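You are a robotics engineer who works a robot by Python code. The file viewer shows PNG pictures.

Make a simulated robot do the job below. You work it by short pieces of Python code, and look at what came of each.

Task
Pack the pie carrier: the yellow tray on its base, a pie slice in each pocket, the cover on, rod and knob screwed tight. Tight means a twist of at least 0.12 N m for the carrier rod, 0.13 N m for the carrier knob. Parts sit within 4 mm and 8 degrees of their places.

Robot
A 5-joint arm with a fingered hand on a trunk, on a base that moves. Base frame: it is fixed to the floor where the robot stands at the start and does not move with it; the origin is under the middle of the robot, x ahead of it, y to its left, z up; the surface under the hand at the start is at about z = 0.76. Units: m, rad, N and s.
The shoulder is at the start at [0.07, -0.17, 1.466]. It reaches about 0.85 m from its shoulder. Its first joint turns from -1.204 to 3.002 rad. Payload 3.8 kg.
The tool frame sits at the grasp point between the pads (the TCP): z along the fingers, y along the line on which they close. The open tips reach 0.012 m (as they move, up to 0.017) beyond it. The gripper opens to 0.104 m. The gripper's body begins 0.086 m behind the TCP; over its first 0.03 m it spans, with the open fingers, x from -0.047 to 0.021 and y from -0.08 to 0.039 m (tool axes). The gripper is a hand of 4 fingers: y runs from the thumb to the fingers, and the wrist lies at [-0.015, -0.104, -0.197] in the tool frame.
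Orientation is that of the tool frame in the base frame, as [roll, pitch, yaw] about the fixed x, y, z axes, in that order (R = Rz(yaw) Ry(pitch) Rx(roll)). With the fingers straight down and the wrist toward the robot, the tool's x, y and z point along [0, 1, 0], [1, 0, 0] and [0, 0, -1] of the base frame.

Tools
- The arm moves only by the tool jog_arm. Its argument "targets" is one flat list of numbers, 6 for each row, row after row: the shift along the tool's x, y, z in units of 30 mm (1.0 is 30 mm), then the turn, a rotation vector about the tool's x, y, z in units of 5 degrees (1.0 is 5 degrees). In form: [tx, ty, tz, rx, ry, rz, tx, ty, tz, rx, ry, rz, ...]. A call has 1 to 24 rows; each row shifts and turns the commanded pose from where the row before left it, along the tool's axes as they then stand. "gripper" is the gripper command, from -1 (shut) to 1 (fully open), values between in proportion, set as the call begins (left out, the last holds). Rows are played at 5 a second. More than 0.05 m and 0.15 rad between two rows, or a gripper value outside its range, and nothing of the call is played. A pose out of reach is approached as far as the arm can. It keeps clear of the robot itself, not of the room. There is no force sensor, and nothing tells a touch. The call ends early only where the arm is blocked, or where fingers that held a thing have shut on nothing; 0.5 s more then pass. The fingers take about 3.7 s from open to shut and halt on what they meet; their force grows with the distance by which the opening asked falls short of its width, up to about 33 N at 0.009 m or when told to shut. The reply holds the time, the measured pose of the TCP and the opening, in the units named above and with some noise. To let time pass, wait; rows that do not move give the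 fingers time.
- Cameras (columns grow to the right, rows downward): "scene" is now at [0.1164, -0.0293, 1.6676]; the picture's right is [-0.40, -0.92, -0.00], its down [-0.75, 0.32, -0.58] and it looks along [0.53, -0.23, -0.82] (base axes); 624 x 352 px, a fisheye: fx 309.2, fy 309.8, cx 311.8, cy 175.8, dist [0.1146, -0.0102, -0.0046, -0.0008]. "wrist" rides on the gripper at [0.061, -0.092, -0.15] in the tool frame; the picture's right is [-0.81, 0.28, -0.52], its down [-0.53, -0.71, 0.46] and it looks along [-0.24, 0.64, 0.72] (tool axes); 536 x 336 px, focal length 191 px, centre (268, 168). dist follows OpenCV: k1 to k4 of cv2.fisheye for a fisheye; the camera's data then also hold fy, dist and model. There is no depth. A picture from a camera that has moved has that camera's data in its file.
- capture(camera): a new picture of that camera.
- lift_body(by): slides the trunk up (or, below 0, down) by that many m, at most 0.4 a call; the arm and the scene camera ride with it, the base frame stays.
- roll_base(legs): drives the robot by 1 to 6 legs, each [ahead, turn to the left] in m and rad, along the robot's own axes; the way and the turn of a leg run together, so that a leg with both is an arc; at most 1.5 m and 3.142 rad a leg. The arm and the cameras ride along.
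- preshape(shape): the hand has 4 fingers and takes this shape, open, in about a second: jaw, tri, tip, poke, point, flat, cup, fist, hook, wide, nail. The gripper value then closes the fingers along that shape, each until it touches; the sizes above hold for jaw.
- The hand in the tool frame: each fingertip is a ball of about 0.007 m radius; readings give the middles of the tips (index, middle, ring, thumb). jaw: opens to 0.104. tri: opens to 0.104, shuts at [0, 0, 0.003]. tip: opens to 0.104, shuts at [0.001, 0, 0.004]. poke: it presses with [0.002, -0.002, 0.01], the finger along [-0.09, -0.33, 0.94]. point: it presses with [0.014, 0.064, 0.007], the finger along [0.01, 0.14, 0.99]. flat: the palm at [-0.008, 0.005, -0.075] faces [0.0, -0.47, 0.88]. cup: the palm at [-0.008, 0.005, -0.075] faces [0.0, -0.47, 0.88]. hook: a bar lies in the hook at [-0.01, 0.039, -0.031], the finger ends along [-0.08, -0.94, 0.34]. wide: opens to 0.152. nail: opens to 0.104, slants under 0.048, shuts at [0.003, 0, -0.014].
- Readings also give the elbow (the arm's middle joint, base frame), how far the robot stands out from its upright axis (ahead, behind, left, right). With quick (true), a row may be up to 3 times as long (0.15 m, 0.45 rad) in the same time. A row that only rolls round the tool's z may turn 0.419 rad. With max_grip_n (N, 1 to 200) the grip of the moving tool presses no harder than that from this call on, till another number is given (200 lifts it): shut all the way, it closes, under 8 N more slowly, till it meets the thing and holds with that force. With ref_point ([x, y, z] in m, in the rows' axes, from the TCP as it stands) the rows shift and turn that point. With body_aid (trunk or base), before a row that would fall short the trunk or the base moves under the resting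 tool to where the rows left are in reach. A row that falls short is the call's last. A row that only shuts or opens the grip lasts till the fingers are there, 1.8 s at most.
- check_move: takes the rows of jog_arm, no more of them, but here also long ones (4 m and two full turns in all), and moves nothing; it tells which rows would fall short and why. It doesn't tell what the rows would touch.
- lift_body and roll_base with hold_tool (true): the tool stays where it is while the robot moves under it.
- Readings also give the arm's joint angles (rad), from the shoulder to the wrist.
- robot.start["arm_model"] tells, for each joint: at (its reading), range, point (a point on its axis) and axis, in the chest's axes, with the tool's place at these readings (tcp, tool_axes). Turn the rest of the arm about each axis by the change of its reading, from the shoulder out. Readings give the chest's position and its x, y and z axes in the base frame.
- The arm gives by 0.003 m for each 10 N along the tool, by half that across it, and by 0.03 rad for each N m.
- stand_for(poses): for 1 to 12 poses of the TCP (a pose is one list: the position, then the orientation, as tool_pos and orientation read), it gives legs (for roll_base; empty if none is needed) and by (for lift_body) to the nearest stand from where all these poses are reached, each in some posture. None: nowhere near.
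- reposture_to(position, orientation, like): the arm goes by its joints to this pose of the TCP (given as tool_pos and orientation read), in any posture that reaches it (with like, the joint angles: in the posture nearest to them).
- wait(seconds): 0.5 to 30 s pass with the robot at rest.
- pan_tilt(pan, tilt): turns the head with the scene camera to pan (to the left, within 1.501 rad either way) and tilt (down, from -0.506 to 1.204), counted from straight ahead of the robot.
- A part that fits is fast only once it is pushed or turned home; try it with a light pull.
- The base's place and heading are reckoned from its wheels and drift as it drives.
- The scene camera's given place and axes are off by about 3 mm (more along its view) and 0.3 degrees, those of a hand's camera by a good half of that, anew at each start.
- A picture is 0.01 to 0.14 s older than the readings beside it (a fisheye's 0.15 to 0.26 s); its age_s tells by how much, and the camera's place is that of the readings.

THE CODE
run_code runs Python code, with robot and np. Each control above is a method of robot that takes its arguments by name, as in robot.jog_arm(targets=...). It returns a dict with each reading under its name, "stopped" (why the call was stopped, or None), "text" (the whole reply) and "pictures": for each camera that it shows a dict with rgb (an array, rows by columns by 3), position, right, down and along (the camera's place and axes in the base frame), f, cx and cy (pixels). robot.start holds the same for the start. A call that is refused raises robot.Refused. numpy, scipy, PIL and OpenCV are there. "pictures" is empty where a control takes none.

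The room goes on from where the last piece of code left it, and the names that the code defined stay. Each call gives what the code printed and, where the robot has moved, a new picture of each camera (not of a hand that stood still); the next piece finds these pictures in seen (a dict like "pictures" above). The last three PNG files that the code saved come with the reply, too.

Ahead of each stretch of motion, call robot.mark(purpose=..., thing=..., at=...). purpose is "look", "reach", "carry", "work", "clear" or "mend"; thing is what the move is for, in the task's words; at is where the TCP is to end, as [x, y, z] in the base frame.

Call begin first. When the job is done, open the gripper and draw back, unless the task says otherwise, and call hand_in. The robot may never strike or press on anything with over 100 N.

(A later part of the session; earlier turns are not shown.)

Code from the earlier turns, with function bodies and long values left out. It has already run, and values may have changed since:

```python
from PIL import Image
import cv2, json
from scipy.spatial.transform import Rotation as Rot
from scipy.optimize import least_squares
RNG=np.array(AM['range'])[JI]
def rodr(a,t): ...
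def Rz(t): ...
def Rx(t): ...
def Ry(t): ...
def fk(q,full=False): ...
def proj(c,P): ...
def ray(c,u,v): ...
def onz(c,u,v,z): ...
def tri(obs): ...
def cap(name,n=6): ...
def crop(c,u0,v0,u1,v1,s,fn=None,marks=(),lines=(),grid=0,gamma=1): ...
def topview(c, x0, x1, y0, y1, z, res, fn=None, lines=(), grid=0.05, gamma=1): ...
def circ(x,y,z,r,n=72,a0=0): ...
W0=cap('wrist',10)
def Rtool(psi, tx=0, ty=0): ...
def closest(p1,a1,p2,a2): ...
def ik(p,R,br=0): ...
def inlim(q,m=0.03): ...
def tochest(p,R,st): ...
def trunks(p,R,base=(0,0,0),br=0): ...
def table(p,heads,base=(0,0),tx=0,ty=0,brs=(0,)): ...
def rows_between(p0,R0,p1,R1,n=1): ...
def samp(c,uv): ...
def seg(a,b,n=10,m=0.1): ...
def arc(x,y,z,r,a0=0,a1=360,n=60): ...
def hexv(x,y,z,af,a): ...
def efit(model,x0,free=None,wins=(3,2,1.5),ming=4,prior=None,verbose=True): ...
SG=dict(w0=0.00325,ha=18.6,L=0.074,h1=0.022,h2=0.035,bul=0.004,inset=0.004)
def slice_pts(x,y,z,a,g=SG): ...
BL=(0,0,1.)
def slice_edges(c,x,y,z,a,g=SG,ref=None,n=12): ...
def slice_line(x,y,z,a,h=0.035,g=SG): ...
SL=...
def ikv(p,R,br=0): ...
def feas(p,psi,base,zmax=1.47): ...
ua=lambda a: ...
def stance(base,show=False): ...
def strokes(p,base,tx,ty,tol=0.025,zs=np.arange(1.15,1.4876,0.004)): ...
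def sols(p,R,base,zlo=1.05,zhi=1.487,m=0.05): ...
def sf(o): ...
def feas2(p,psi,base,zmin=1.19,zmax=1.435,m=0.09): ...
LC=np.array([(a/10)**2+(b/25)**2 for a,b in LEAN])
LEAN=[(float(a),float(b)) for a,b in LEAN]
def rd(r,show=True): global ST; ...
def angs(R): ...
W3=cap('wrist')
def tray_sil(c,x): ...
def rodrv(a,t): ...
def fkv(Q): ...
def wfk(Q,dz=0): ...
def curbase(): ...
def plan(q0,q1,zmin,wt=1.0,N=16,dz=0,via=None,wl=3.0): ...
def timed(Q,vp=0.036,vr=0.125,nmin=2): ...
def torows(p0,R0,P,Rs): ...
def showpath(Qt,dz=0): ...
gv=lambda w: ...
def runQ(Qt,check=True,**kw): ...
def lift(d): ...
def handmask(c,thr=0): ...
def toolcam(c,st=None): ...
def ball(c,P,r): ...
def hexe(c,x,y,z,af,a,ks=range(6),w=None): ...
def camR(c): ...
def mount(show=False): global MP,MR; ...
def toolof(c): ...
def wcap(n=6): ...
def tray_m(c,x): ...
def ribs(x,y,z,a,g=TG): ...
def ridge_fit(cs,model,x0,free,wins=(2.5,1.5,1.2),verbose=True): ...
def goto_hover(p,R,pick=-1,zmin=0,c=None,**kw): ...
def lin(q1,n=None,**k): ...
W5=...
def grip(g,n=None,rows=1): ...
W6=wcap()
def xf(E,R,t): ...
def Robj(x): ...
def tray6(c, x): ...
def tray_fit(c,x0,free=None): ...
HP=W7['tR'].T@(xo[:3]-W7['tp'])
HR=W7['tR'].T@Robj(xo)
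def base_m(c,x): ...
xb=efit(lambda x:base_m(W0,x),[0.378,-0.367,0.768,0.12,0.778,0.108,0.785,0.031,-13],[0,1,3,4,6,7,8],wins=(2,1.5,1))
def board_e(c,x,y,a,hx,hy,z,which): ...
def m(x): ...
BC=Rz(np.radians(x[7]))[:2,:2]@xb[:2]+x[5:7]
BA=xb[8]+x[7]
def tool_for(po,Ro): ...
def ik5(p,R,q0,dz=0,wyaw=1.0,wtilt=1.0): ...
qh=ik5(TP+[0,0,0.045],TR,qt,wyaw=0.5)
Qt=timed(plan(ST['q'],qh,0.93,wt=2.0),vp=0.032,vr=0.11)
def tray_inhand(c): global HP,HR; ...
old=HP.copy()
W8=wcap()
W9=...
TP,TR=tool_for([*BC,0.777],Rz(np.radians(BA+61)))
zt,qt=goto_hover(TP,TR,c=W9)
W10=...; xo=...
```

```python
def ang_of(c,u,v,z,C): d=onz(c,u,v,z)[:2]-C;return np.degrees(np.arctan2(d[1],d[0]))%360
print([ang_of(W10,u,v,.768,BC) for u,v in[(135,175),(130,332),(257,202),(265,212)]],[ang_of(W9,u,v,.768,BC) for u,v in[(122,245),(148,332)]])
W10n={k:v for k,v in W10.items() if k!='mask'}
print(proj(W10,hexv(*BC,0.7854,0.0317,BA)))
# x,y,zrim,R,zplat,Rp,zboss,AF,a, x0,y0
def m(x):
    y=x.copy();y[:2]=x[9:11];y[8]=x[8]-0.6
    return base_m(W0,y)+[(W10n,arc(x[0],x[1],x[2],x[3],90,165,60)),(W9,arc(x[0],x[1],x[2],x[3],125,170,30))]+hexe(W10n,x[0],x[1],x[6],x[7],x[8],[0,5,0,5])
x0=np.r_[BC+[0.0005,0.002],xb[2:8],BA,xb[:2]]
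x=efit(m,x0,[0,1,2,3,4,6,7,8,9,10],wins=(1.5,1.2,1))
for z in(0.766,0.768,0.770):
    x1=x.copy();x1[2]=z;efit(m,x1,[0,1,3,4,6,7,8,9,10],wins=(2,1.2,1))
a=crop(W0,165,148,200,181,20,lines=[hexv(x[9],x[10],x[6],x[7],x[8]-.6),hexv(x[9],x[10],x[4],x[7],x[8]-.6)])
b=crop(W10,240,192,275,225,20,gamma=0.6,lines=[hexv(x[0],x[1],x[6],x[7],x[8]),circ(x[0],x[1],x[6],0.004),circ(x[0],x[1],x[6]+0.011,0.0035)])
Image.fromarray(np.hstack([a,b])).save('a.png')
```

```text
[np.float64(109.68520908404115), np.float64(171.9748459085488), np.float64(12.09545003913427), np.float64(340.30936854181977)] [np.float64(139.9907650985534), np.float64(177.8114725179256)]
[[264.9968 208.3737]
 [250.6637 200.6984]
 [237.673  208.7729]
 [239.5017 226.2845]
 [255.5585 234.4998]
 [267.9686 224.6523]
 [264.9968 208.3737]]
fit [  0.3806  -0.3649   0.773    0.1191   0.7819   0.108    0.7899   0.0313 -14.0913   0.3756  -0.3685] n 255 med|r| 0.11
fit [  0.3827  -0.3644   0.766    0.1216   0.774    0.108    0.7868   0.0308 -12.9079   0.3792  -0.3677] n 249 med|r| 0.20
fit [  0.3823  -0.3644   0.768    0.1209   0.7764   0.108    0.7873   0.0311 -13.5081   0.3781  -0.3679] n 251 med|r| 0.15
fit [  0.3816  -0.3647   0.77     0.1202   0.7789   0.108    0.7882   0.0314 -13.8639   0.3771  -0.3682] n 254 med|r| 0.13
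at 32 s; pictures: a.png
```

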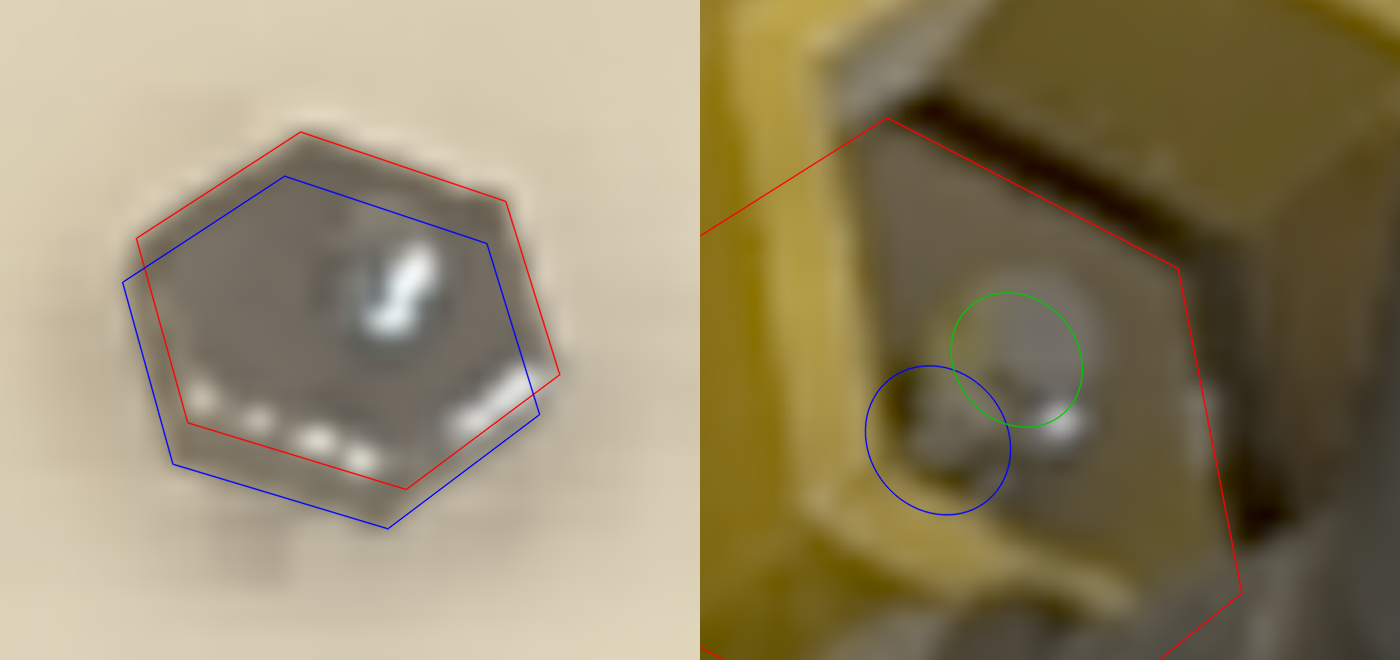

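```python
xb=x.copy();BC=np.array([0.3809,-0.3648]);BA=-14.0
def nudge(d,dyaw=0,n=2,wyaw=1.0,drv=None,**kw):
    p,R,_=wfk(ST['q']);Rt=Rz(np.radians(dyaw))@R[0]
    if drv is not None: Rt=Rot.from_rotvec(np.radians(drv)).as_matrix()@Rt
    q=ik5(p[0]+d,Rt,ST['q'],wyaw=wyaw);return runQ(lin(q,n),**kw)
nudge(np.r_[BC-xo[:2],0],-0.5)
lift(-0.008)
W11=wcap(10);xo=tray_inhand(W11);Ro=Robj(xo)
a=crop(W11,235,180,285,230,14,gamma=0.6,grid=5);b=crop(W11,235,180,285,230,14,gamma=0.6,lines=[hexv(*BC,0.7895,0.0313,BA),hexv(0,0,0,0.0338,0)@Ro.T+xo[:3],hexv(0,0,0.023,0.0338,0)@Ro.T+xo[:3]])
Image.fromarray(np.hstack([a,b])).save('b.png')
```

```text
t 33.1 stop None | p [ 0.3833 -0.3661  0.8143] psi,tx,ty [16.68 -1.34  7.68] w 0.0328 | q [-0.723  0.684  0.808  0.531  1.066] | chest [ 0.0001 -0.0003  1.4712] base [0.0001, -0.0038, 0.694] | fk-p mm [-0.1  0.4  0.5]
{"joints allow a turn about the tool's z of": [0.0, 0.0]}
q err [-0.0003  0.0001  0.0024 -0.0004 -0.0033]
t 33.7 stop None | p [ 0.3833 -0.3661  0.8044] psi,tx,ty [16.79 -1.34  7.74] w 0.0328 | q [-0.726  0.686  0.812  0.531  1.068] | chest [ 0.0012 -0.0009  1.4601] base [0.0001, -0.0038, 0.694] | fk-p mm [ 0.9  0.1 -0.1]
tool (cam) [ 0.3843 -0.3647  0.8035] [16.71 -1.32  7.82]
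fit [ 0.3821 -0.3639  0.7825 47.183   1.0532  0.666 ] n 100 med|r| 0.10
ridge [ 0.3817 -0.3643  0.7825 46.9359  1.0532  0.666 ] 91 med 0.19
in hand [-0.0016 -0.0026  0.0209] change mm [-0.2  0.2  0.1] [-0.11 -0.69  0.18]
at 34 s; pictures: scene, wrist, b.png
```

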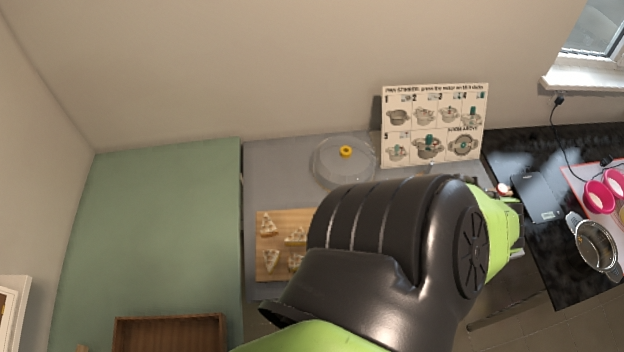

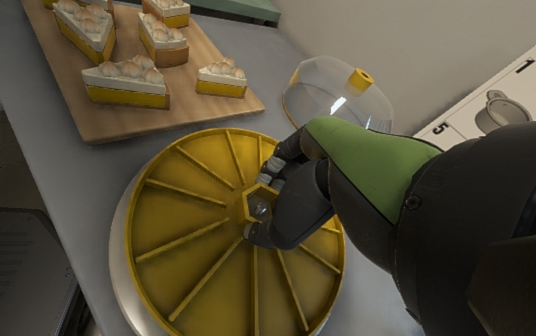

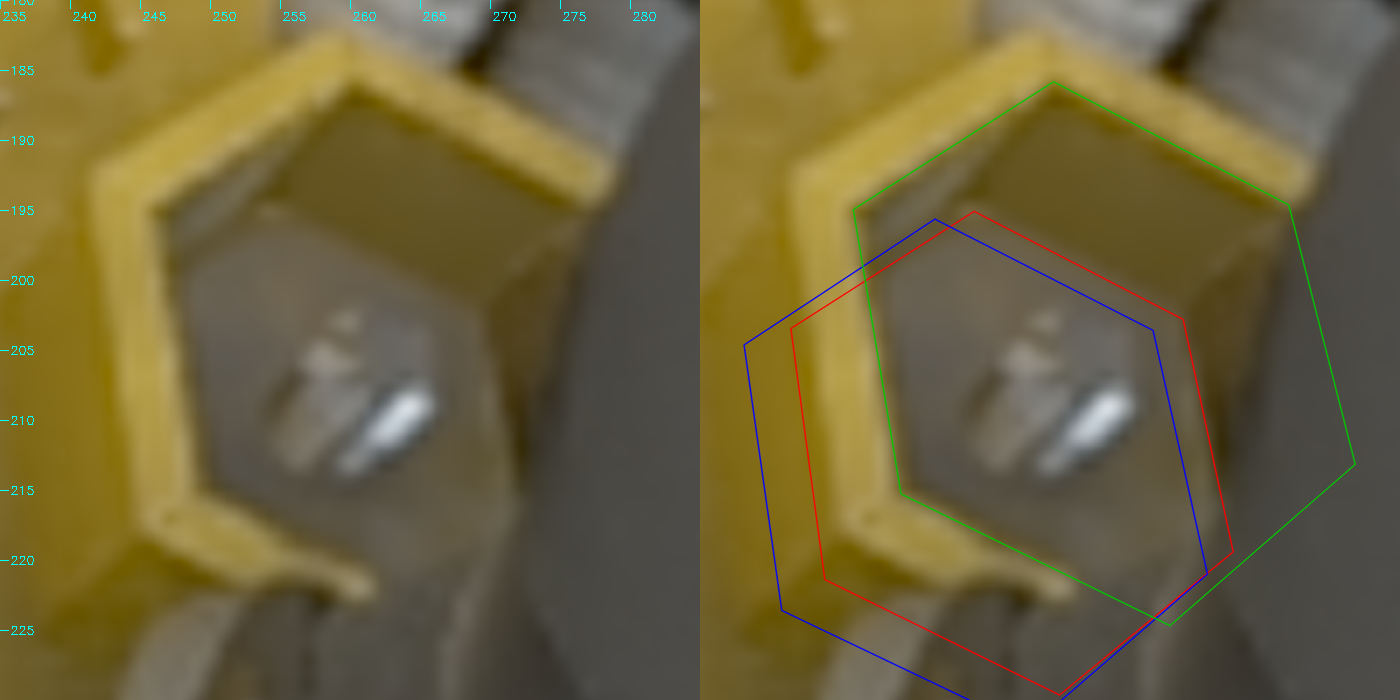

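```python
lift(-0.0045)
W12=wcap(10);xo=tray_inhand(W12);print(ST['fingertips'])
W12n={k:v for k,v in W12.items() if k!='mask'}
efit(lambda x:[(W12n,arc(x[0],x[1],x[2],x[3],110,170,60))],[*BC,0.773,0.1191],[0,1],wins=(2,1.2,1))
```

```text
t 34.5 stop None | p [ 0.3845 -0.3662  0.8001] psi,tx,ty [16.68 -1.34  7.68] w 0.0328 | q [-0.723  0.682  0.806  0.531  1.065] | chest [0.001  0.0009 1.4578] base [0.0001, -0.0038, 0.694] | fk-p mm [-1.8  1.3  0.6]
tool (cam) [ 0.3839 -0.3651  0.8005] [16.69 -1.5   7.66]
fit [ 0.3818 -0.3646  0.7795 46.684   0.3884  0.2389] n 100 med|r| 0.10
ridge [ 0.3814 -0.365   0.7795 46.8146  0.3884  0.2389] 90 med 0.17
in hand [-0.0018 -0.0026  0.0209] change mm [-0.2  0.  -0.1] [-0.07 -0.61  0.26]
[[0.0092, 0.0226, 0.0039], [-0.0096, 0.0231, 0.0037], [-0.0251, -0.0033, -0.0642], [-0.0003, -0.0277, 0.0034]]
fit [ 0.381  -0.3647  0.773   0.1191] n 60 med|r| 0.10
at 35 s; pictures: scene, wrist
```

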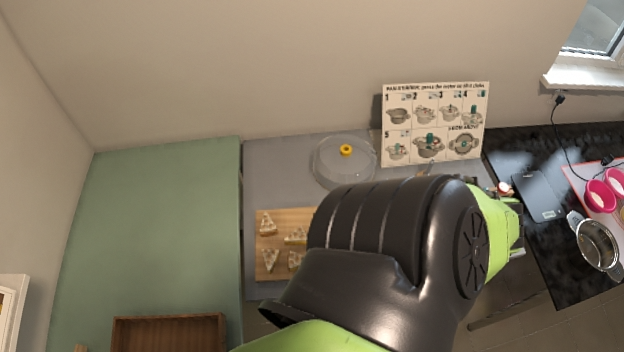

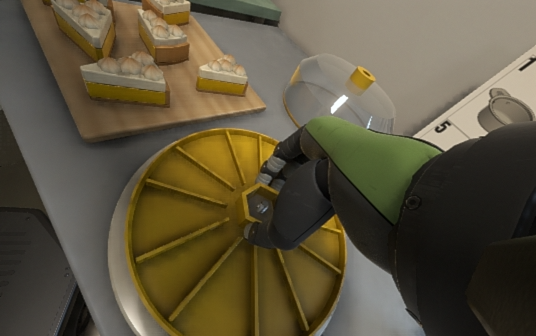

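```python
robot.mark(purpose='clear',thing='yellow tray',at=[0.384,-0.365,0.828])
grip(gv(0.058))
lift(1.485-ST['cp'][2])
W13=wcap(10);W13['mask']=W5['mask'];x,y=tray_fit(W13,[0.3816,-0.3648,0.7795,46.7,0,0])
TRAY=np.r_[(x[:3]+y[:3])/2,y[3]];print(TRAY)
for k in SL:
    SL[k][:2]=Rz(np.radians(0.6))[:2,:2]@SL[k][:2]+[-0.001,-0.002];SL[k][3]+=0.6
crop(W9,50,0,270,140,7,'a.png',grid=10,lines=[slice_line(*SL[k],h) for k in SL for h in(0.035,)])
```

```text
t 35.9 stop None | p [ 0.3831 -0.3663  0.8002] psi,tx,ty [16.66 -1.45  7.68] w 0.0596 | q [-0.721  0.684  0.805  0.534  1.066] | chest [0.0005 0.0013 1.4579] base [0.0001, -0.0039, 0.694] | fk-p mm [1.2 2.1 1.6]
{"joints allow a turn about the tool's z of": [0.0, 0.0]}
tips [[0.0095, 0.0358, 0.004], [-0.009, 0.0383, 0.0026], [-0.0247, -0.0063, -0.0563], [-0.0008, -0.0381, 0.0034]]
t 37.0 stop None | p [ 0.3832 -0.3663  0.8264] psi,tx,ty [16.79 -1.34  7.74] w 0.0591 | q [-0.726  0.684  0.812  0.529  1.068] | chest [ 0.0003 -0.0009  1.4834] base [0.0001, -0.0038, 0.694] | fk-p mm [-0.9  0.4  0.6]
tool (cam) [ 0.384  -0.3641  0.8269] [16.76 -1.37  7.84]
fit [ 0.3836 -0.3636  0.7781 46.6888  0.0083 -0.1835] n 122 med|r| 0.10
ridge [ 0.3832 -0.3638  0.7781 46.9761  0.0083 -0.1835] 92 med 0.20
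[ 0.3834 -0.3637  0.7781 46.9761]
at 37 s; pictures: scene, wrist, a.png
```

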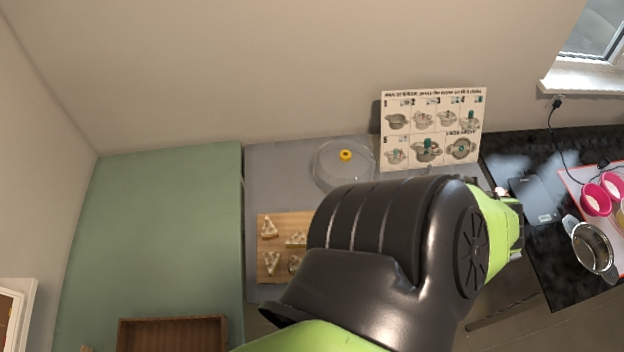

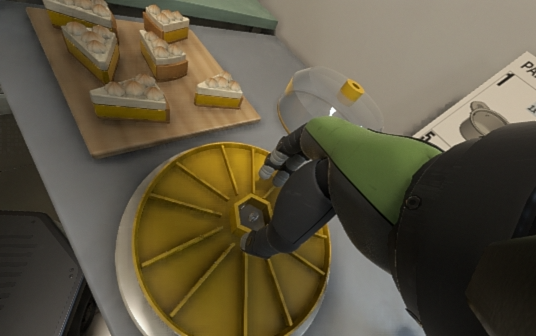

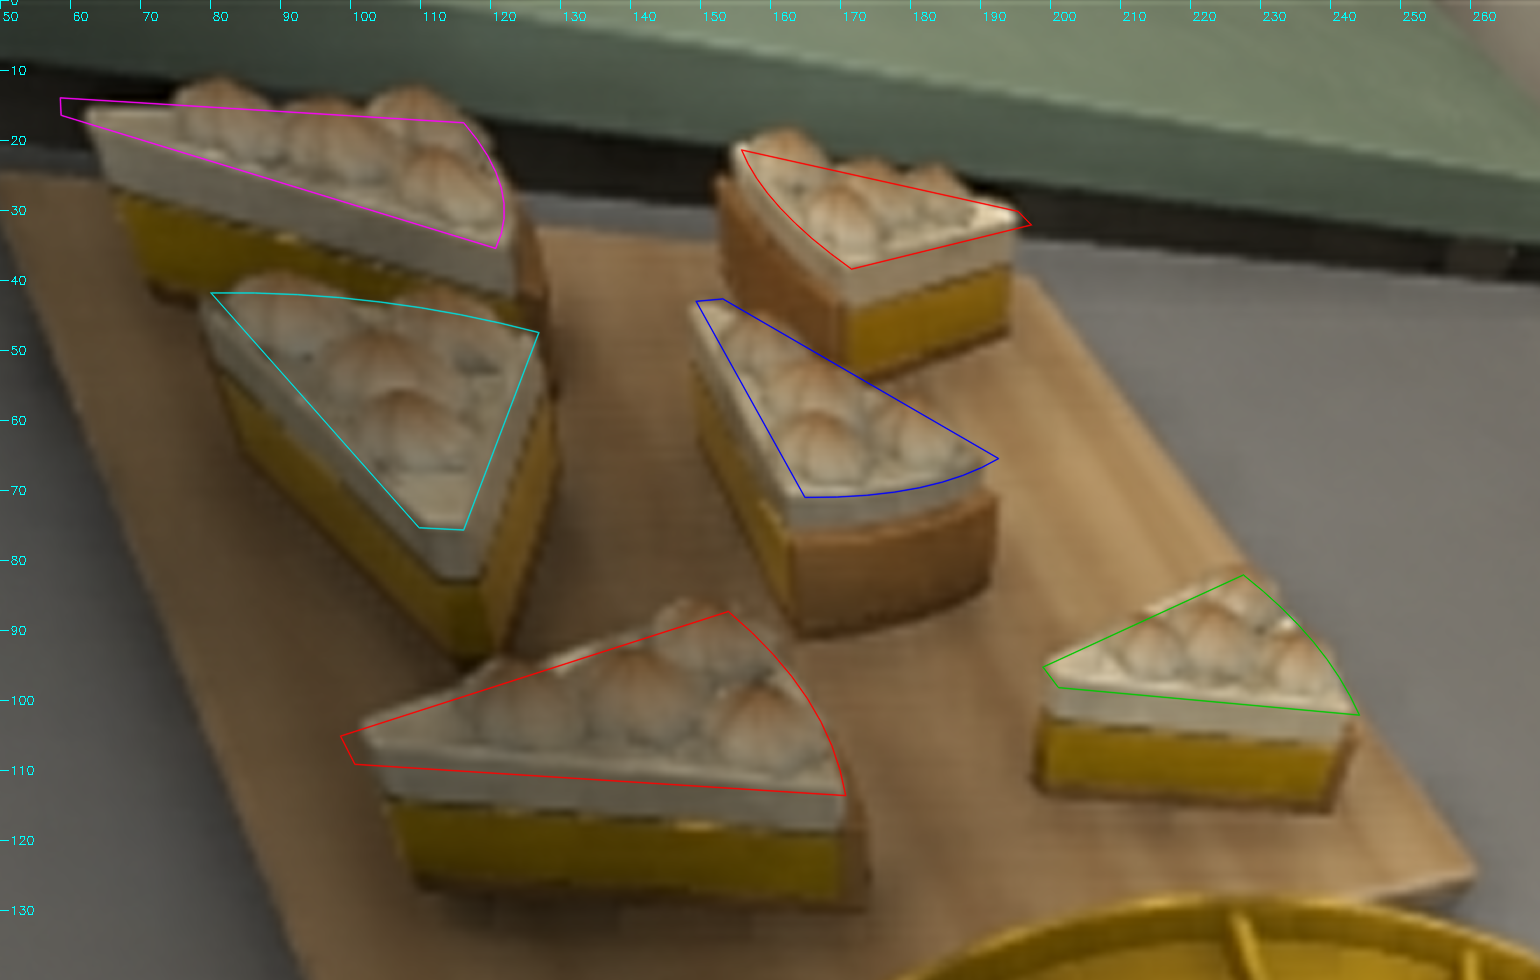

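```python
W13n={k:v for k,v in W13.items() if k!='mask'}
efit(lambda x:[(W13n,arc(x[0],x[1],x[2],x[3],80,170,60))],[*BC,0.773,0.1191],[0,1],wins=(3,1.2,1))
efit(lambda x:hexe(W13n,x[0],x[1],0.7885,0.0313,x[2],[0,5,1]),[*BC,BA],wins=(2,1.2,1))
def slice_e(c,x,g,ref,n=12):
    f,Ra,o=slice_pts(*x[:4],g);fr,Rr,orr=slice_pts(*ref[:4],SG);ha=np.radians(SG['ha']);Lc=g['L']-g['inset'];out=[]
    def vis(nrm,P): v=c['position']-P;return (Rr@nrm)@v/np.linalg.norm(v)
    def back(L,h):
        t=np.linspace(-.8,.8,10)[:,None];A=f(L,1,h);B=f(L,-1,h);T=(A-B)/2-2*t*Ra[:,0]*g['bul']
        return (A+B)/2+(A-B)/2*t+Ra[:,0]*g['bul']*(1-t*t),T/np.linalg.norm(T,axis=1)[:,None]
    for sg in(1,-1):
        v=vis(np.array([-np.sin(ha),sg*np.cos(ha),0]),fr(0.035,sg,0.02))
        out.append((c,seg(f(0,sg,g['h1'] if v>0 else g['h2']),f(Lc,sg,g['h1'] if v>0 else g['h2']),n,0.05),BL))
        if v>0.25: out.append((c,seg(f(0,sg,0),f(Lc,sg,0),n),(0.8,0.3,0.5)))
    v=vis(np.array([1.,0,0]),fr(0.074,0,0.02))
    out.append((c,back(Lc,g['h1'] if v>0 else g['h2']),BL))
    if v>0.25: out.append((c,back(g['L'],0)))
    v=vis(np.array([-1.,0,0]),fr(0,0,0.02));h=g['h1'] if v>0 else g['h2']
    out.append((c,seg(f(0,1,h),f(0,-1,h),4,0.3),BL))
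    return out
KS=list(SL);GK=['w0','ha','L','h1','h2','inset']
views={'A':[W3,W9],'B':[W3,W9,W13n],'C':[W3,W9,W13n],'D':[W3,W9],'E':[W3,W9,W13n],'F':[W3,W9,W13n]}
def m(x):
    g=dict(SG);g.update(zip(GK,x[19:]));o=[]
    for i,k in enumerate(KS):
        for c in views[k]: o+=slice_e(c,[x[3*i],x[3*i+1],x[18],x[3*i+2]],g,SL[k])
    return o
for k in KS: SL[k]=efit(lambda x:sum([slice_e(c,x,SG,SL[k]) for c in views[k]],[]),SL[k],[0,1,3],wins=(3,2,1.5))
x=efit(m,np.r_[np.ravel([SL[k][[0,1,3]] for k in KS]),0.769,[SG[k] for k in GK]],wins=(1.5,1.2,1))
SG.update(zip(GK,x[19:]));print(SG)
for i,k in enumerate(KS): SL[k]=np.array([x[3*i],x[3*i+1],x[18],x[3*i+2]])
crop(W9,50,0,270,140,7,'a.png',grid=10,lines=[slice_line(*SL[k],h) for k in SL for h in(SG['h2'],0)])
crop(W3,45,125,245,310,6,'b.png',grid=10,lines=[slice_line(*SL[k],h) for k in SL for h in(SG['h2'],)])
```

```text
fit [ 0.3813 -0.364   0.773   0.1191] n 60 med|r| 0.10
fit [  0.3825  -0.3643 -17.1814] n 21 med|r| 0.07
fit [  0.6052  -0.0339   0.769  172.3656] n 91 med|r| 0.51
fit [  0.4923  -0.0573   0.769  -94.6308] n 93 med|r| 0.56
fit [  0.4757  -0.1887   0.769  -14.5913] n 105 med|r| 0.55
fit [  0.4114   0.0147   0.769  -26.1926] n 70 med|r| 0.58
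fit [ 0.4    -0.1126  0.769  67.83  ] n 96 med|r| 0.53
fit [  0.3574  -0.1562   0.769  -14.7522] n 80 med|r| 0.54
fit [  0.5994  -0.0384 171.6973   0.4874  -0.0624 -92.7878   0.4739  -0.1904 -13.9393   0.4127   0.0101 -25.1187   0.3992  -0.1152  68.2612   0.3593  -0.1581
 -15.554    0.7717   0.0027  19.7562   0.0724   0.0226   0.035    0.0053] n 535 med|r| 0.30
{'w0': np.float64(0.002748512477870219), 'ha': np.float64(19.75618816235491), 'L': np.float64(0.07237193758819778), 'h1': np.float64(0.02261736930565533), 'h2': np.float64(0.035014918874020466), 'bul': 0.004, 'inset': np.float64(0.005273626491034869)}
at 37 s; pictures: a.png, b.png
```

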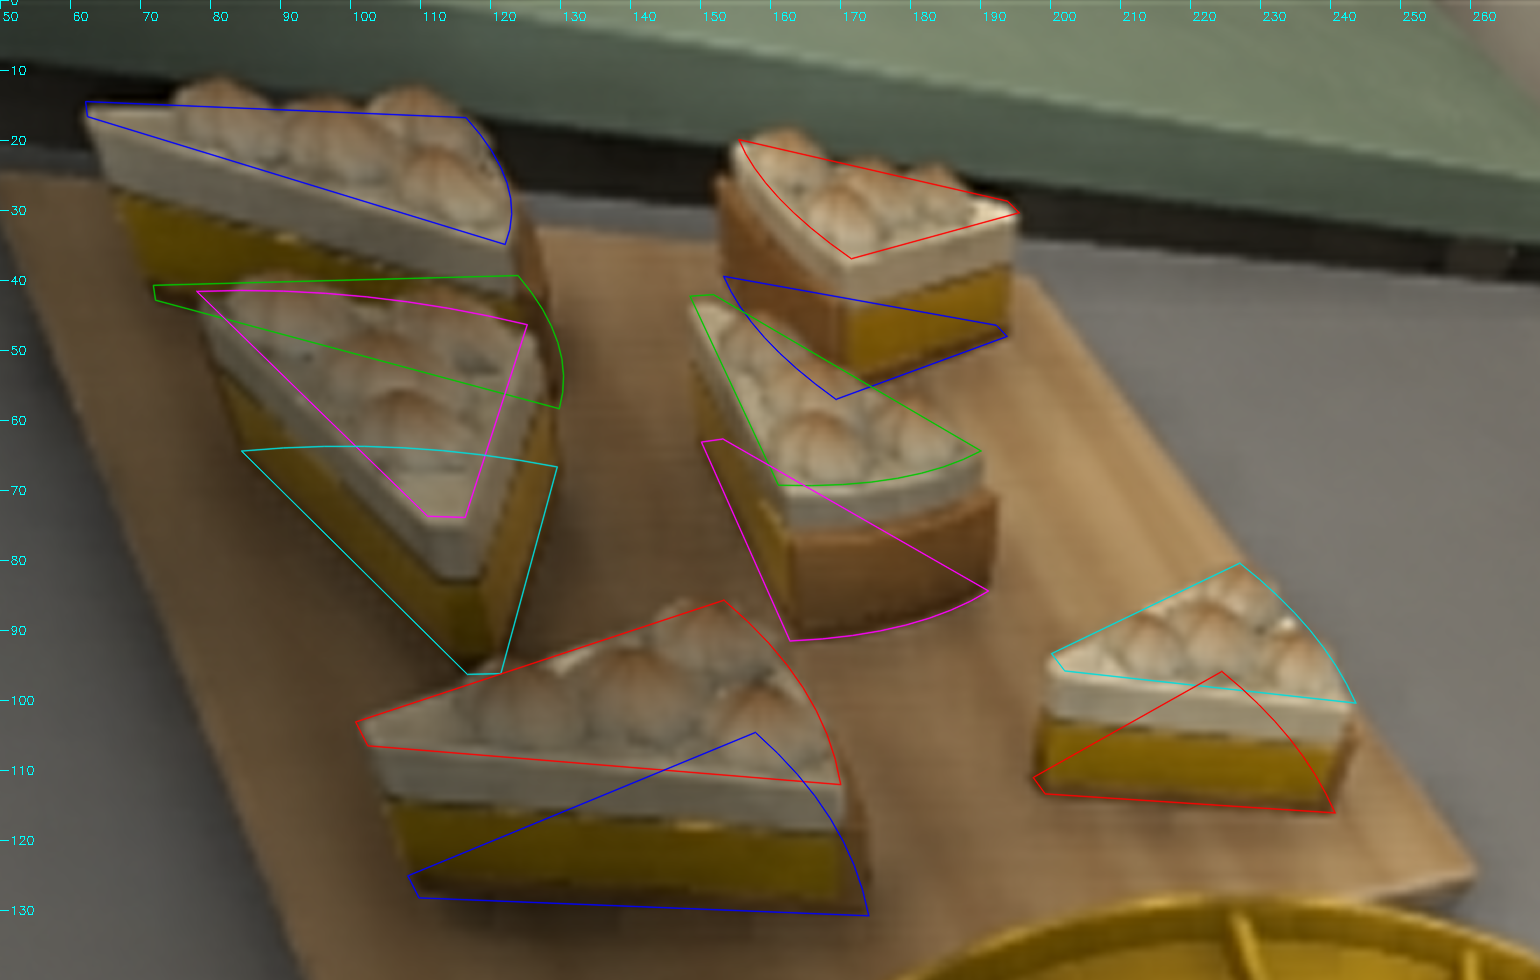

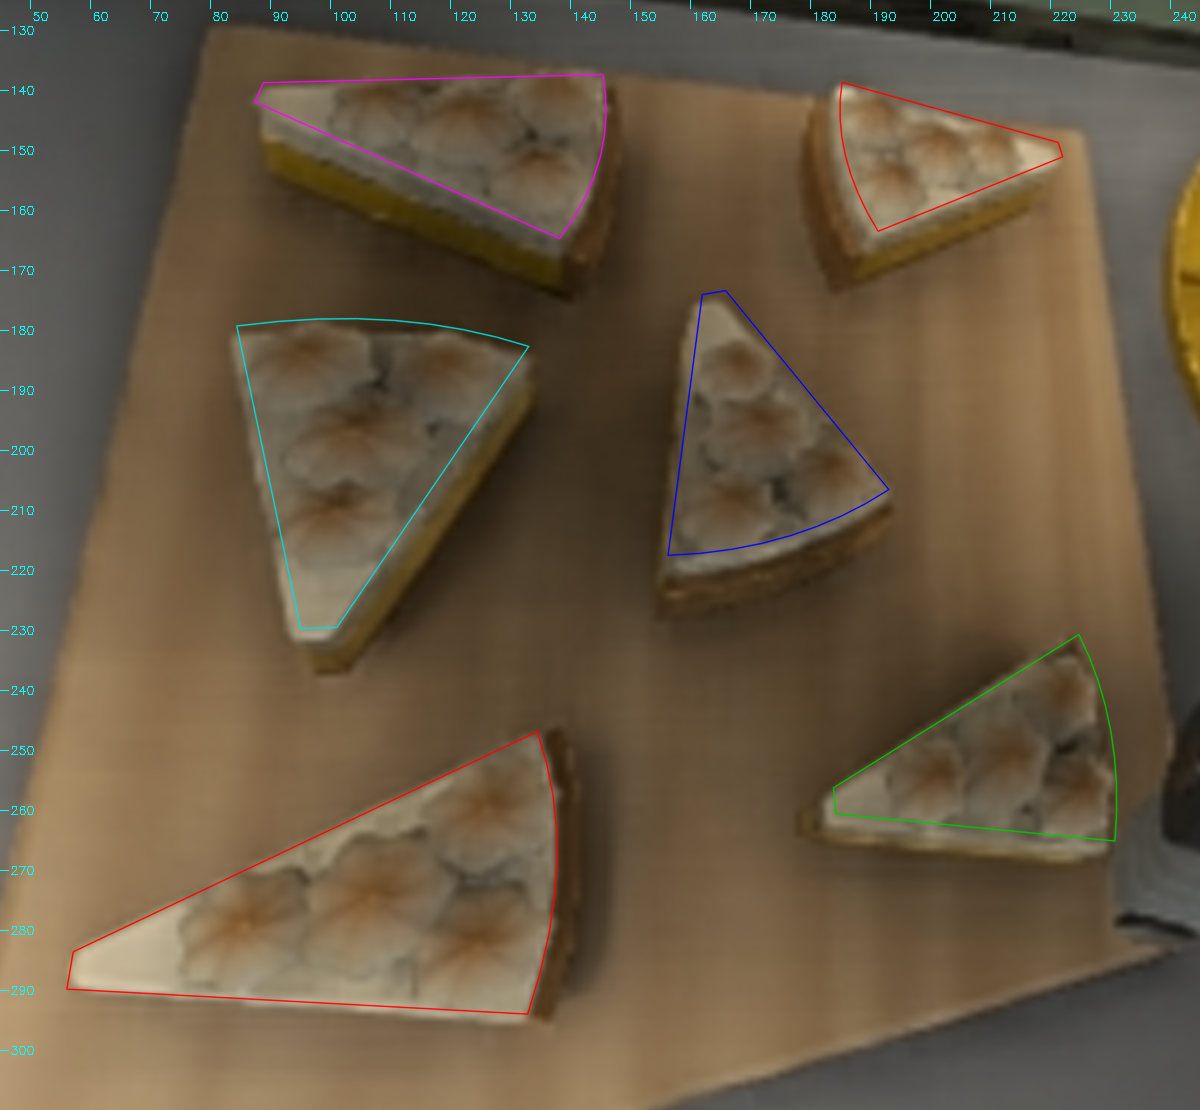

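```python
def shifted(c,d):
    samp(c,np.zeros((1,2)));o=dict(c);o['position']=c['position']+d;return o
def m(x):
    g=dict(SG);g.update(zip(GK,x[19:25]));o=[];c3=shifted(W3,[x[25],x[26],0])
    for i,k in enumerate(KS):
        for c in views[k]: o+=slice_e(c3 if c is W3 else c,[x[3*i],x[3*i+1],x[18],x[3*i+2]],g,SL[k])
    return o
x=np.r_[x[:25],0,0];x[23]=0.033
x=efit(m,x,wins=(2.5,2.5,2,2,1.5,1.2))
SG.update(zip(GK,x[19:25]));print(SG)
for i,k in enumerate(KS): SL[k]=np.array([x[3*i],x[3*i+1],x[18],x[3*i+2]])
crop(W9,50,0,270,140,5,'a.png',grid=10,lines=[slice_line(*SL[k],h) for k in SL for h in(SG['h2'],0)])
crop(shifted(W3,[x[25],x[26],0]),45,125,245,310,5,'b.png',grid=10,lines=[slice_line(*SL[k],h) for k in SL for h in(SG['h2'],)])
b=curbase()
for k,s,a in[('A',-90,137),('D',90,-43),('F',-90,17),('C',90,-163),('C',-90,17),('F',90,-163),('D',90,-163),('F',90,-43),('C',90,-43),('A',-90,17),('F',-90,137),('C',-90,137),('B',90,-103),('B',90,-163),('B',90,-43),('E',-90,77),('D',90,-103),('C',90,-103),('F',90,-103)]:
      pp=[*(SL[k][:2]+0.045*ua(SL[k][3])),0.791];pq=[*(TRAY[:2]+0.074*ua(a)),0.802];ok=feas2(pp,SL[k][3]+s,b,1.15,1.445,0.05)&feas2(pq,a+s,b,1.15,1.445,0.05)
      if ok.any():
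            i=np.where(ok,LC,99).argmin();print(k,s,a,round(SL[k][3]+s),LEAN[i],sf(sols(pp,Rtool(SL[k][3]+s,*LEAN[i]),b)),'=>',sf(sols(pq,Rtool(a+s,*LEAN[i]),b)))
```

```text
fit [  0.5919  -0.0475 170.8816   0.4813  -0.0704 -90.8842   0.4679  -0.1948 -14.7723   0.4097   0.0012 -22.9422   0.3958  -0.1211  67.5944   0.3581  -0.1628
 -16.28     0.779    0.0028  20.4918   0.0707   0.0213   0.0323   0.0051  -0.0024  -0.0042] n 656 med|r| 0.39
{'w0': np.float64(0.002836498972500338), 'ha': np.float64(20.491757660596306), 'L': np.float64(0.07065044092246635), 'h1': np.float64(0.021307763794512845), 'h2': np.float64(0.03231827007817455), 'bul': 0.004, 'inset': np.float64(0.005107591796289514)}
A -90 137 81 (0.0, 0.0) 1.186 [-0.93  1.86  1.8   0.2   1.28] => 1.420 [-1.01  0.76  1.28  0.4   0.66]
D 90 -43 67 (0.0, -2.0) 1.194 [-0.94  1.69  2.24 -0.41  1.28] => 1.361 [-0.96  1.    0.92  0.71  0.87]
F -90 17 -106 (-3.0, 2.0) 1.379 [-0.29  0.41  1.64 -1.92  2.56] => 1.440 [-0.52  0.66  1.32 -1.13  2.22]
C 90 -163 75 (0.0, -4.0) 1.287 [-1.04  1.42  1.53  0.36  0.86] => 1.441 [-0.86  0.63  1.49 -1.07  2.34]
C -90 17 -105 (-1.5, 6.0) 1.412 [-0.05  0.49  1.19 -1.62  2.46] => 1.433 [-0.59  0.69  1.38 -1.08  2.31]
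F 90 -163 74 (-1.5, -6.0) 1.323 [-1.08  1.13  1.79  0.09  0.58] => 1.440 [-0.84  0.62  1.5  -1.12  2.3 ]
D 90 -163 67 (0.0, -2.0) 1.194 [-0.94  1.69  2.24 -0.41  1.28] => 1.420 [-0.94  0.67  1.59 -1.08  2.42]
F 90 -43 74 (0.0, -6.0) 1.321 [-1.09  1.16  1.81  0.05  0.6 ] => 1.377 [-0.91  0.95  0.92  0.65  0.79]
C 90 -43 75 (0.0, -4.0) 1.287 [-1.04  1.42  1.53  0.36  0.86] => 1.369 [-0.94  0.97  0.92  0.68  0.83]
A -90 17 81 (-1.5, 6.0) 1.174 [-0.92  1.87  1.73  0.36  1.35] => 1.433 [-0.59  0.69  1.38 -1.08  2.31]
F -90 137 -106 (0.0, 0.0) 1.443 [-0.22  0.36  1.37 -1.68  2.53] => 1.420 [-1.01  0.76  1.28  0.4   0.66]
C -90 137 -105 (-1.5, 2.0) 1.439 [ 0.04  0.47  0.99 -1.54  2.39] => 1.414 [-1.02  0.77  1.26  0.46  0.69]
B 90 -103 -1 (7.5, 18.0) 1.267 [-0.96  1.29  2.03 -0.6   2.08] => 1.443 [-0.73  0.7   0.61  0.57  1.64]
B 90 -163 -1 (0.0, 0.0) 1.286 [-0.66  0.84  2.08 -1.06  1.36] => 1.396 [-1.03  0.74  1.7  -1.1   2.53]
B 90 -43 -1 (0.0, 0.0) 1.286 [-0.66  0.84  2.08 -1.06  1.36] => 1.352 [-0.98  1.02  0.92  0.74  0.92]
E -90 77 -22 (10.5, 0.0) 1.295 [-0.53  0.53  2.18 -1.49  1.4 ] => 1.403 [-0.95  0.86  1.64 -0.55  1.67]
D 90 -103 67 (7.5, 18.0) 1.195 [-1.01  1.92  2.    0.07  1.7 ] => 1.443 [-0.73  0.7   0.61  0.57  1.64]
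C 90 -103 75 (12.0, -18.0) 1.296 [-1.06  1.43  1.75 -0.13  0.69] => 1.421 [-0.97  0.84  1.35 -0.5   1.47]
F 90 -103 74 (12.0, -16.0) 1.309 [-1.09  1.17  2.03 -0.39  0.48] => 1.420 [-0.98  0.85  1.34 -0.45  1.5 ]
at 37 s; pictures: a.png, b.png
```

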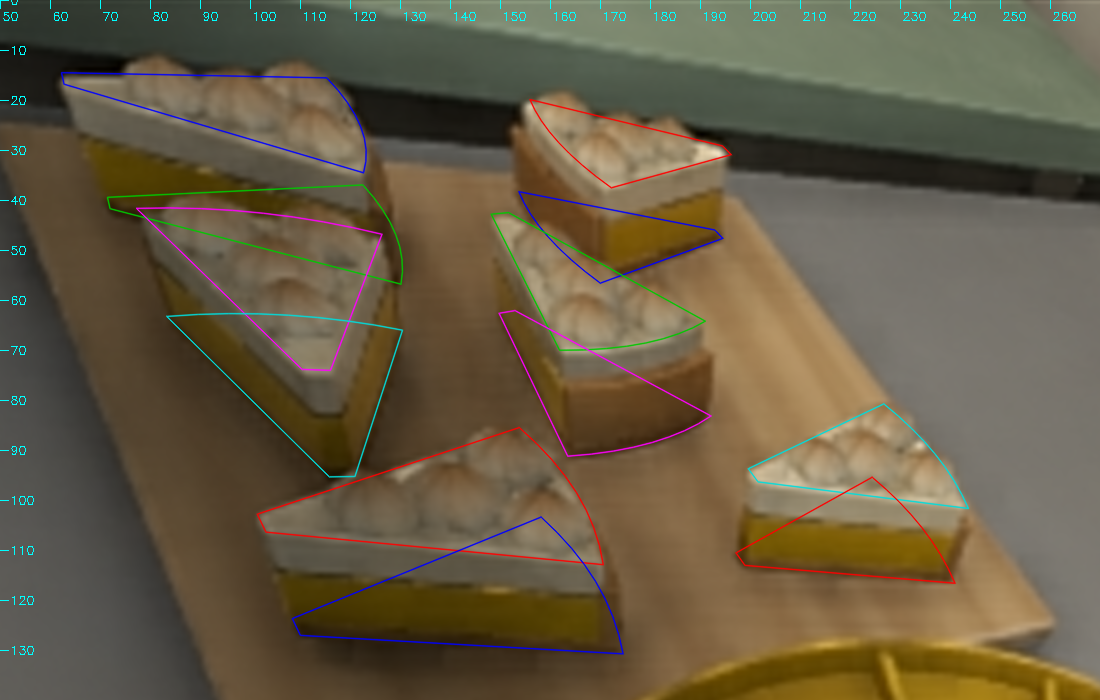

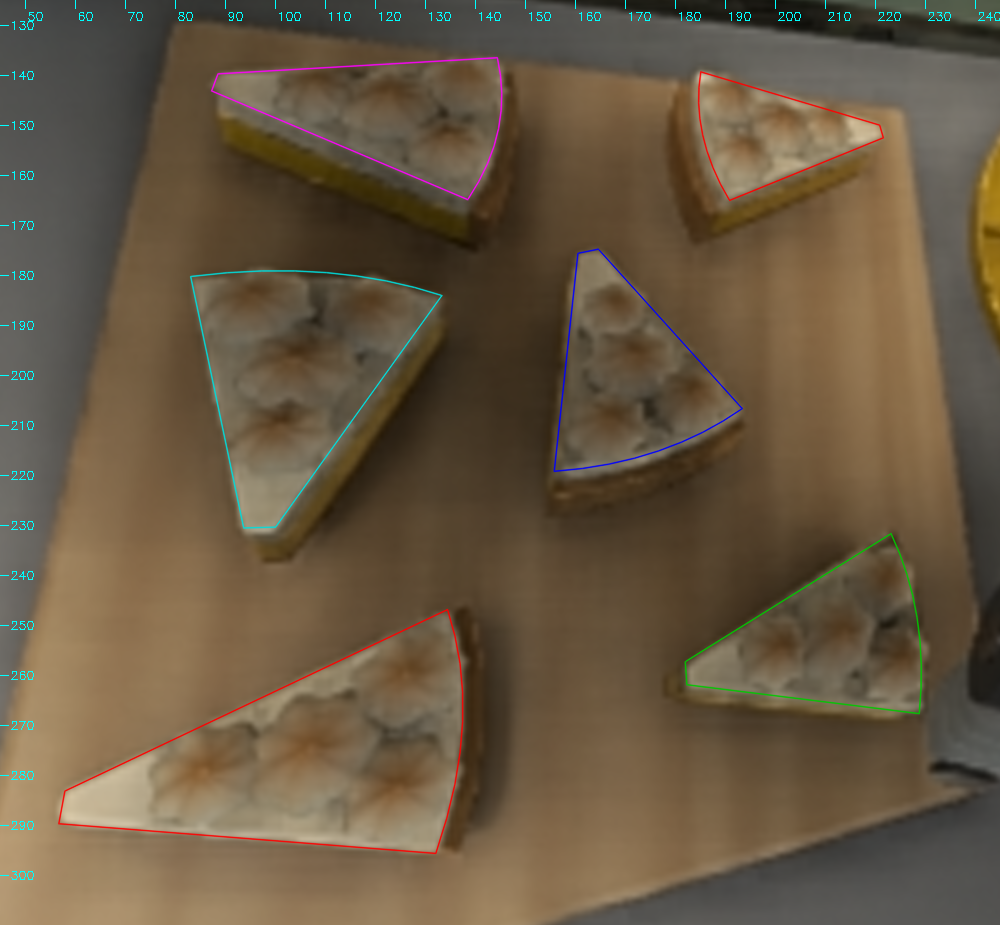

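```python
SG.update(w0=0.003,ha=19.5,L=0.0728,h1=0.0222,h2=0.034,inset=0.005)
for k,v in zip(KS,[(0.601,-0.037,171.7),(0.489,-0.061,-92.8),(0.4745,-0.19,-14),(0.4125,0.011,-25.1),(0.3995,-0.1145,68.2),(0.359,-0.1575,-15.5)]): SL[k]=np.array([v[0],v[1],0.770,v[2]])
SGR,HGR=0.043,0.0215
PLAN={'F':(90,-43,0,-7),'A':(-90,137,0,0),'D':(90,-163,0,-1),'C':(-90,17,-1.5,6),'E':(-90,77,10.5,0),'B':(90,-103,0,0)}
def grasp_pose(k):
    s,a,tx,ty=PLAN[k];x=SL[k];return np.r_[x[:2]+SGR*ua(x[3]),x[2]+HGR],Rtool(x[3]+s,tx,ty)
def reach_slice(k,hover=0.06,zmin=0.87,go=True,qlike=None):
    global zt,qt
    TP,TR=grasp_pose(k);so=sols(TP,TR,curbase(),m=0.03);print(sf(so))
    zt,qt=max(so,key=lambda s:s[0]) if qlike is None else min(so,key=lambda s:np.abs(s[1]-qlike).sum())
    Qt=timed(plan(ST['q'],qt,zmin,wt=0.5));p,R,ps=wfk(Qt);print(len(Qt),'z',np.round(p[:,2],3),'lean',np.round(np.degrees(np.arccos(-R[:,2,2]))))
    if not go: showpath(Qt);return Qt
    assert ST['cp'][2]>zt+0.045
    robot.mark(purpose='reach',thing='pie slice',at=[float(v) for v in TP])
    if runQ(Qt,gripper=gv(0.06)):
        if ST['cp'][2]>zt+hover+0.015: lift(zt+hover-ST['cp'][2])
        return True
def around(c,P,hw,s,fn,**k):
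    u,v=proj(c,P);return crop(c,int(u-hw),int(v-hw),int(u+hw),int(v+hw),s,fn,**k)
if reach_slice('F'):
    WA=wcap(8)
    around(WA,grasp_pose('F')[0],70,8,'a.png',grid=10,gamma=0.7,lines=[slice_line(*SL['F'],h) for h in(SG['h2'],0)])
```

```text
1.320 [-1.09  1.15  1.84  0.03  0.57]
11 z [0.836 0.853 0.872 0.888 0.901 0.911 0.92  0.929 0.94  0.95  0.955] lean [8. 8. 7. 6. 5. 4. 2. 1. 4. 6. 7.]
t 39.5 stop None | p [ 0.4045 -0.1681  0.9566] psi,tx,ty [74.42  0.15 -7.16] w 0.0601 | q [-1.084  1.157  1.84   0.017  0.578] | chest [0.0001 0.0004 1.4842] base [0.0001, -0.0038, 0.694] | fk-p mm [-2.2  0.5 -0.1]
{"joints allow a turn about the tool's z of": [0.0, 0.0]}
q err [ 0.0021  0.0048  0.002  -0.0083  0.0062]
t 41.3 stop None | p [ 0.4031 -0.1682  0.8525] psi,tx,ty [74.26  0.09 -6.93] w 0.0601 | q [-1.084  1.159  1.84   0.021  0.581] | chest [-0.0003  0.0004  1.3805] base [0.0001, -0.0038, 0.694] | fk-p mm [-1.   1.6  0.9]
tool (cam) [ 0.4016 -0.1671  0.8518] [74.43 -0.08 -6.94]
at 41 s; pictures: scene, wrist, a.png
```

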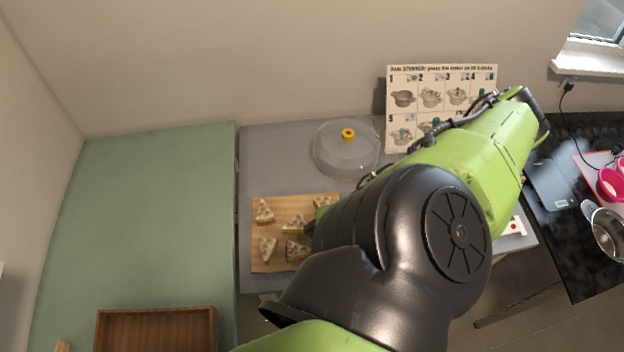

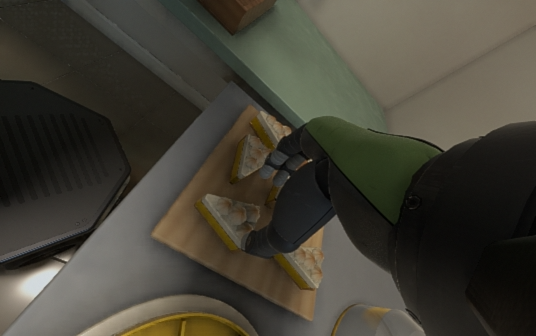

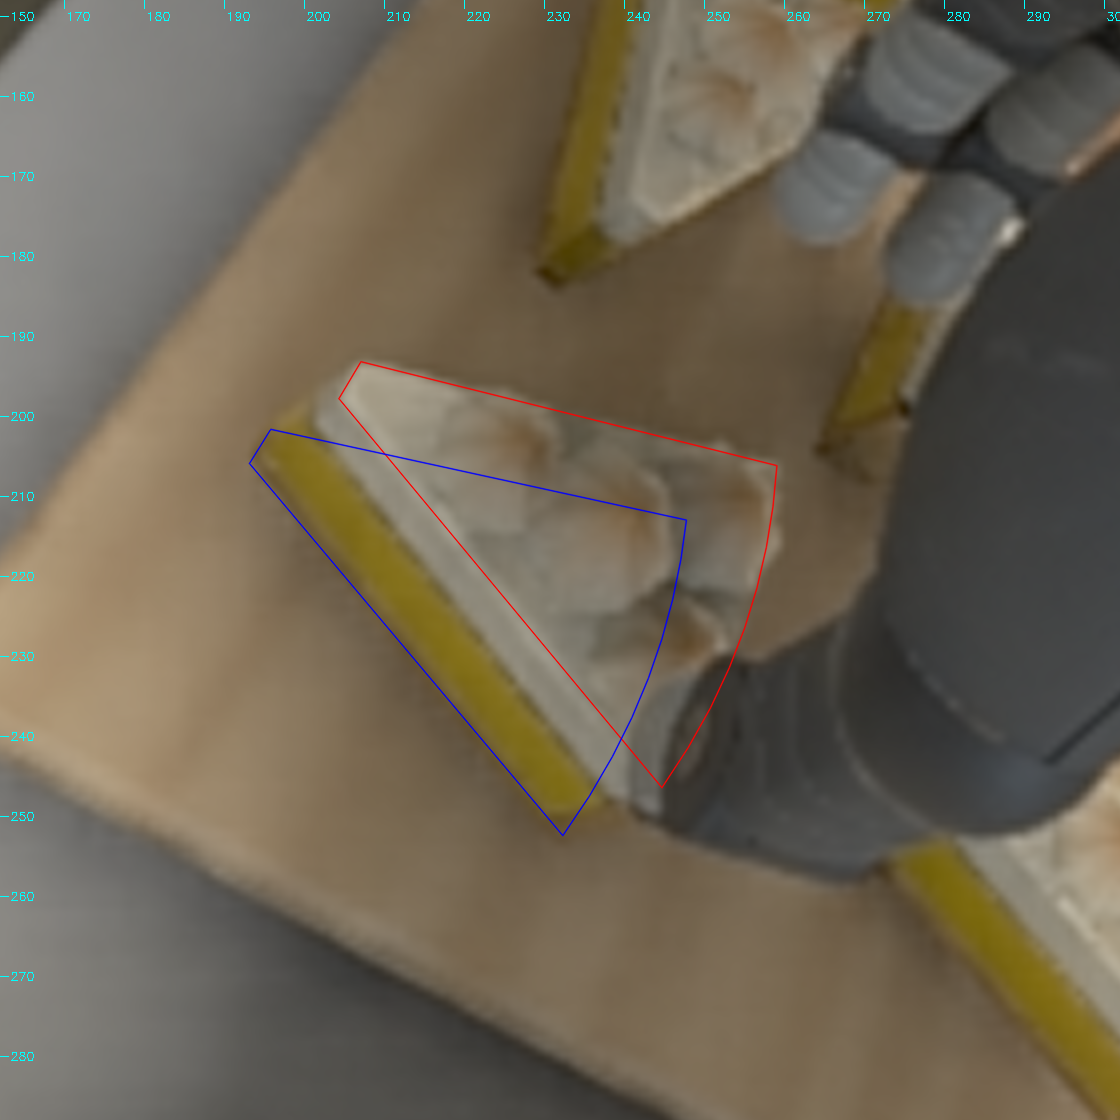

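```python
def automask(c):
    """hand: fixed body polygon plus capsules from the fingertips to the knuckles"""
    m=np.zeros(c['rgb'].shape[:2],np.uint8)
    cv2.fillPoly(m,[np.array([(270,150),(285,128),(320,112),(536,115),(536,336),(400,336),(385,270),(335,218),(296,254),(270,256),(268,225),(271,195),(280,175)],np.int32)],1)
    T=proj(c,c['tp']+c['tips']@c['tR'].T);I=lambda a:(int(round(a[0])),int(round(a[1])))
    cv2.line(m,I(T[0]-[1,1]),(283,143),1,16);cv2.line(m,I(T[1]-[1,1]),(295,160),1,16);cv2.line(m,I(T[3]+[1,-1]),(285,236),1,29)
    return m>0
def fit_slice(c,x0,wins=(3,2,1.2,1),free=(0,1,3)):
    c['mask']=automask(c);return efit(lambda x:slice_e(c,x,SG,x0,20),x0,free,wins=wins)
def grasp_err(k,c):
    TP,TR=grasp_pose(k);d=TP-c['tp'];dy=(angs(TR)[0]-angs(c['tR'])[0]+180)%360-180;print('to go mm',np.round(d*1e3,1),'yaw',round(dy,1));return d,dy
SL['F']=fit_slice(WA,SL['F']);d,dy=grasp_err('F',WA)
if np.linalg.norm(d[:2])>0.002 or abs(dy)>3: nudge(np.r_[d[:2],0],dy,wyaw=0.5)
lift(d[2])
WB=wcap(8);x=fit_slice(WB,SL['F']);SL['F']=x;d,dy=grasp_err('F',WB)
a=around(WB,grasp_pose('F')[0],60,6,None,grid=10,gamma=0.7,lines=[slice_line(*SL['F'],h) for h in(SG['h2'],0)])
if np.linalg.norm(d)<0.003:
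    grip(-1,8)
    WC=wcap(8);x=fit_slice(WC,SL['F'])
    b=around(WC,grasp_pose('F')[0],60,6,None,grid=10,gamma=0.7,lines=[slice_line(*x,h) for h in(SG['h2'],0)]);a=np.hstack([a,b])
Image.fromarray(a).save('a.png')
```

```text
fit [  0.3593  -0.1568   0.77   -16.0768] n 66 med|r| 0.35
to go mm [ -1.1  -1.6 -60.3] yaw -0.5
t 42.6 stop None | p [ 0.403  -0.1674  0.7917] psi,tx,ty [74.37  0.09 -6.99] w 0.0601 | q [-1.084  1.159  1.84   0.021  0.581] | chest [-0.0001 -0.0015  1.3184] base [0.0001, -0.0038, 0.694] | fk-p mm [-0.7 -1.1 -0.4]
tool (cam) [ 0.4021 -0.1673  0.7914] [74.46  0.   -6.99]
fit [  0.3593  -0.157    0.77   -16.0362] n 36 med|r| 0.28
to go mm [-1.5 -1.6  0.1] yaw -0.5
t 44.5 stop None | p [ 0.4029 -0.1679  0.7914] psi,tx,ty [74.31  0.15 -6.93] w 0.0332 | q [-1.084  1.159  1.838  0.023  0.579] | chest [ 0.0002 -0.0016  1.3184] base [0.0001, -0.0038, 0.694] | fk-p mm [-0.2 -1.2 -0.4]
{"joints allow a turn about the tool's z of": [0.0, 0.0]}
tips [[0.0085, 0.0183, 0.0039], [-0.0087, 0.0242, 0.0046], [-0.0247, -0.0063, -0.0588], [-0.0008, -0.0286, 0.0028]]
tool (cam) [ 0.4021 -0.1678  0.7909] [74.44  0.01 -6.98]
fit [  0.3607  -0.1589   0.77   -14.95  ] n 28 med|r| 0.24
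at 45 s; pictures: scene, wrist, a.png
```

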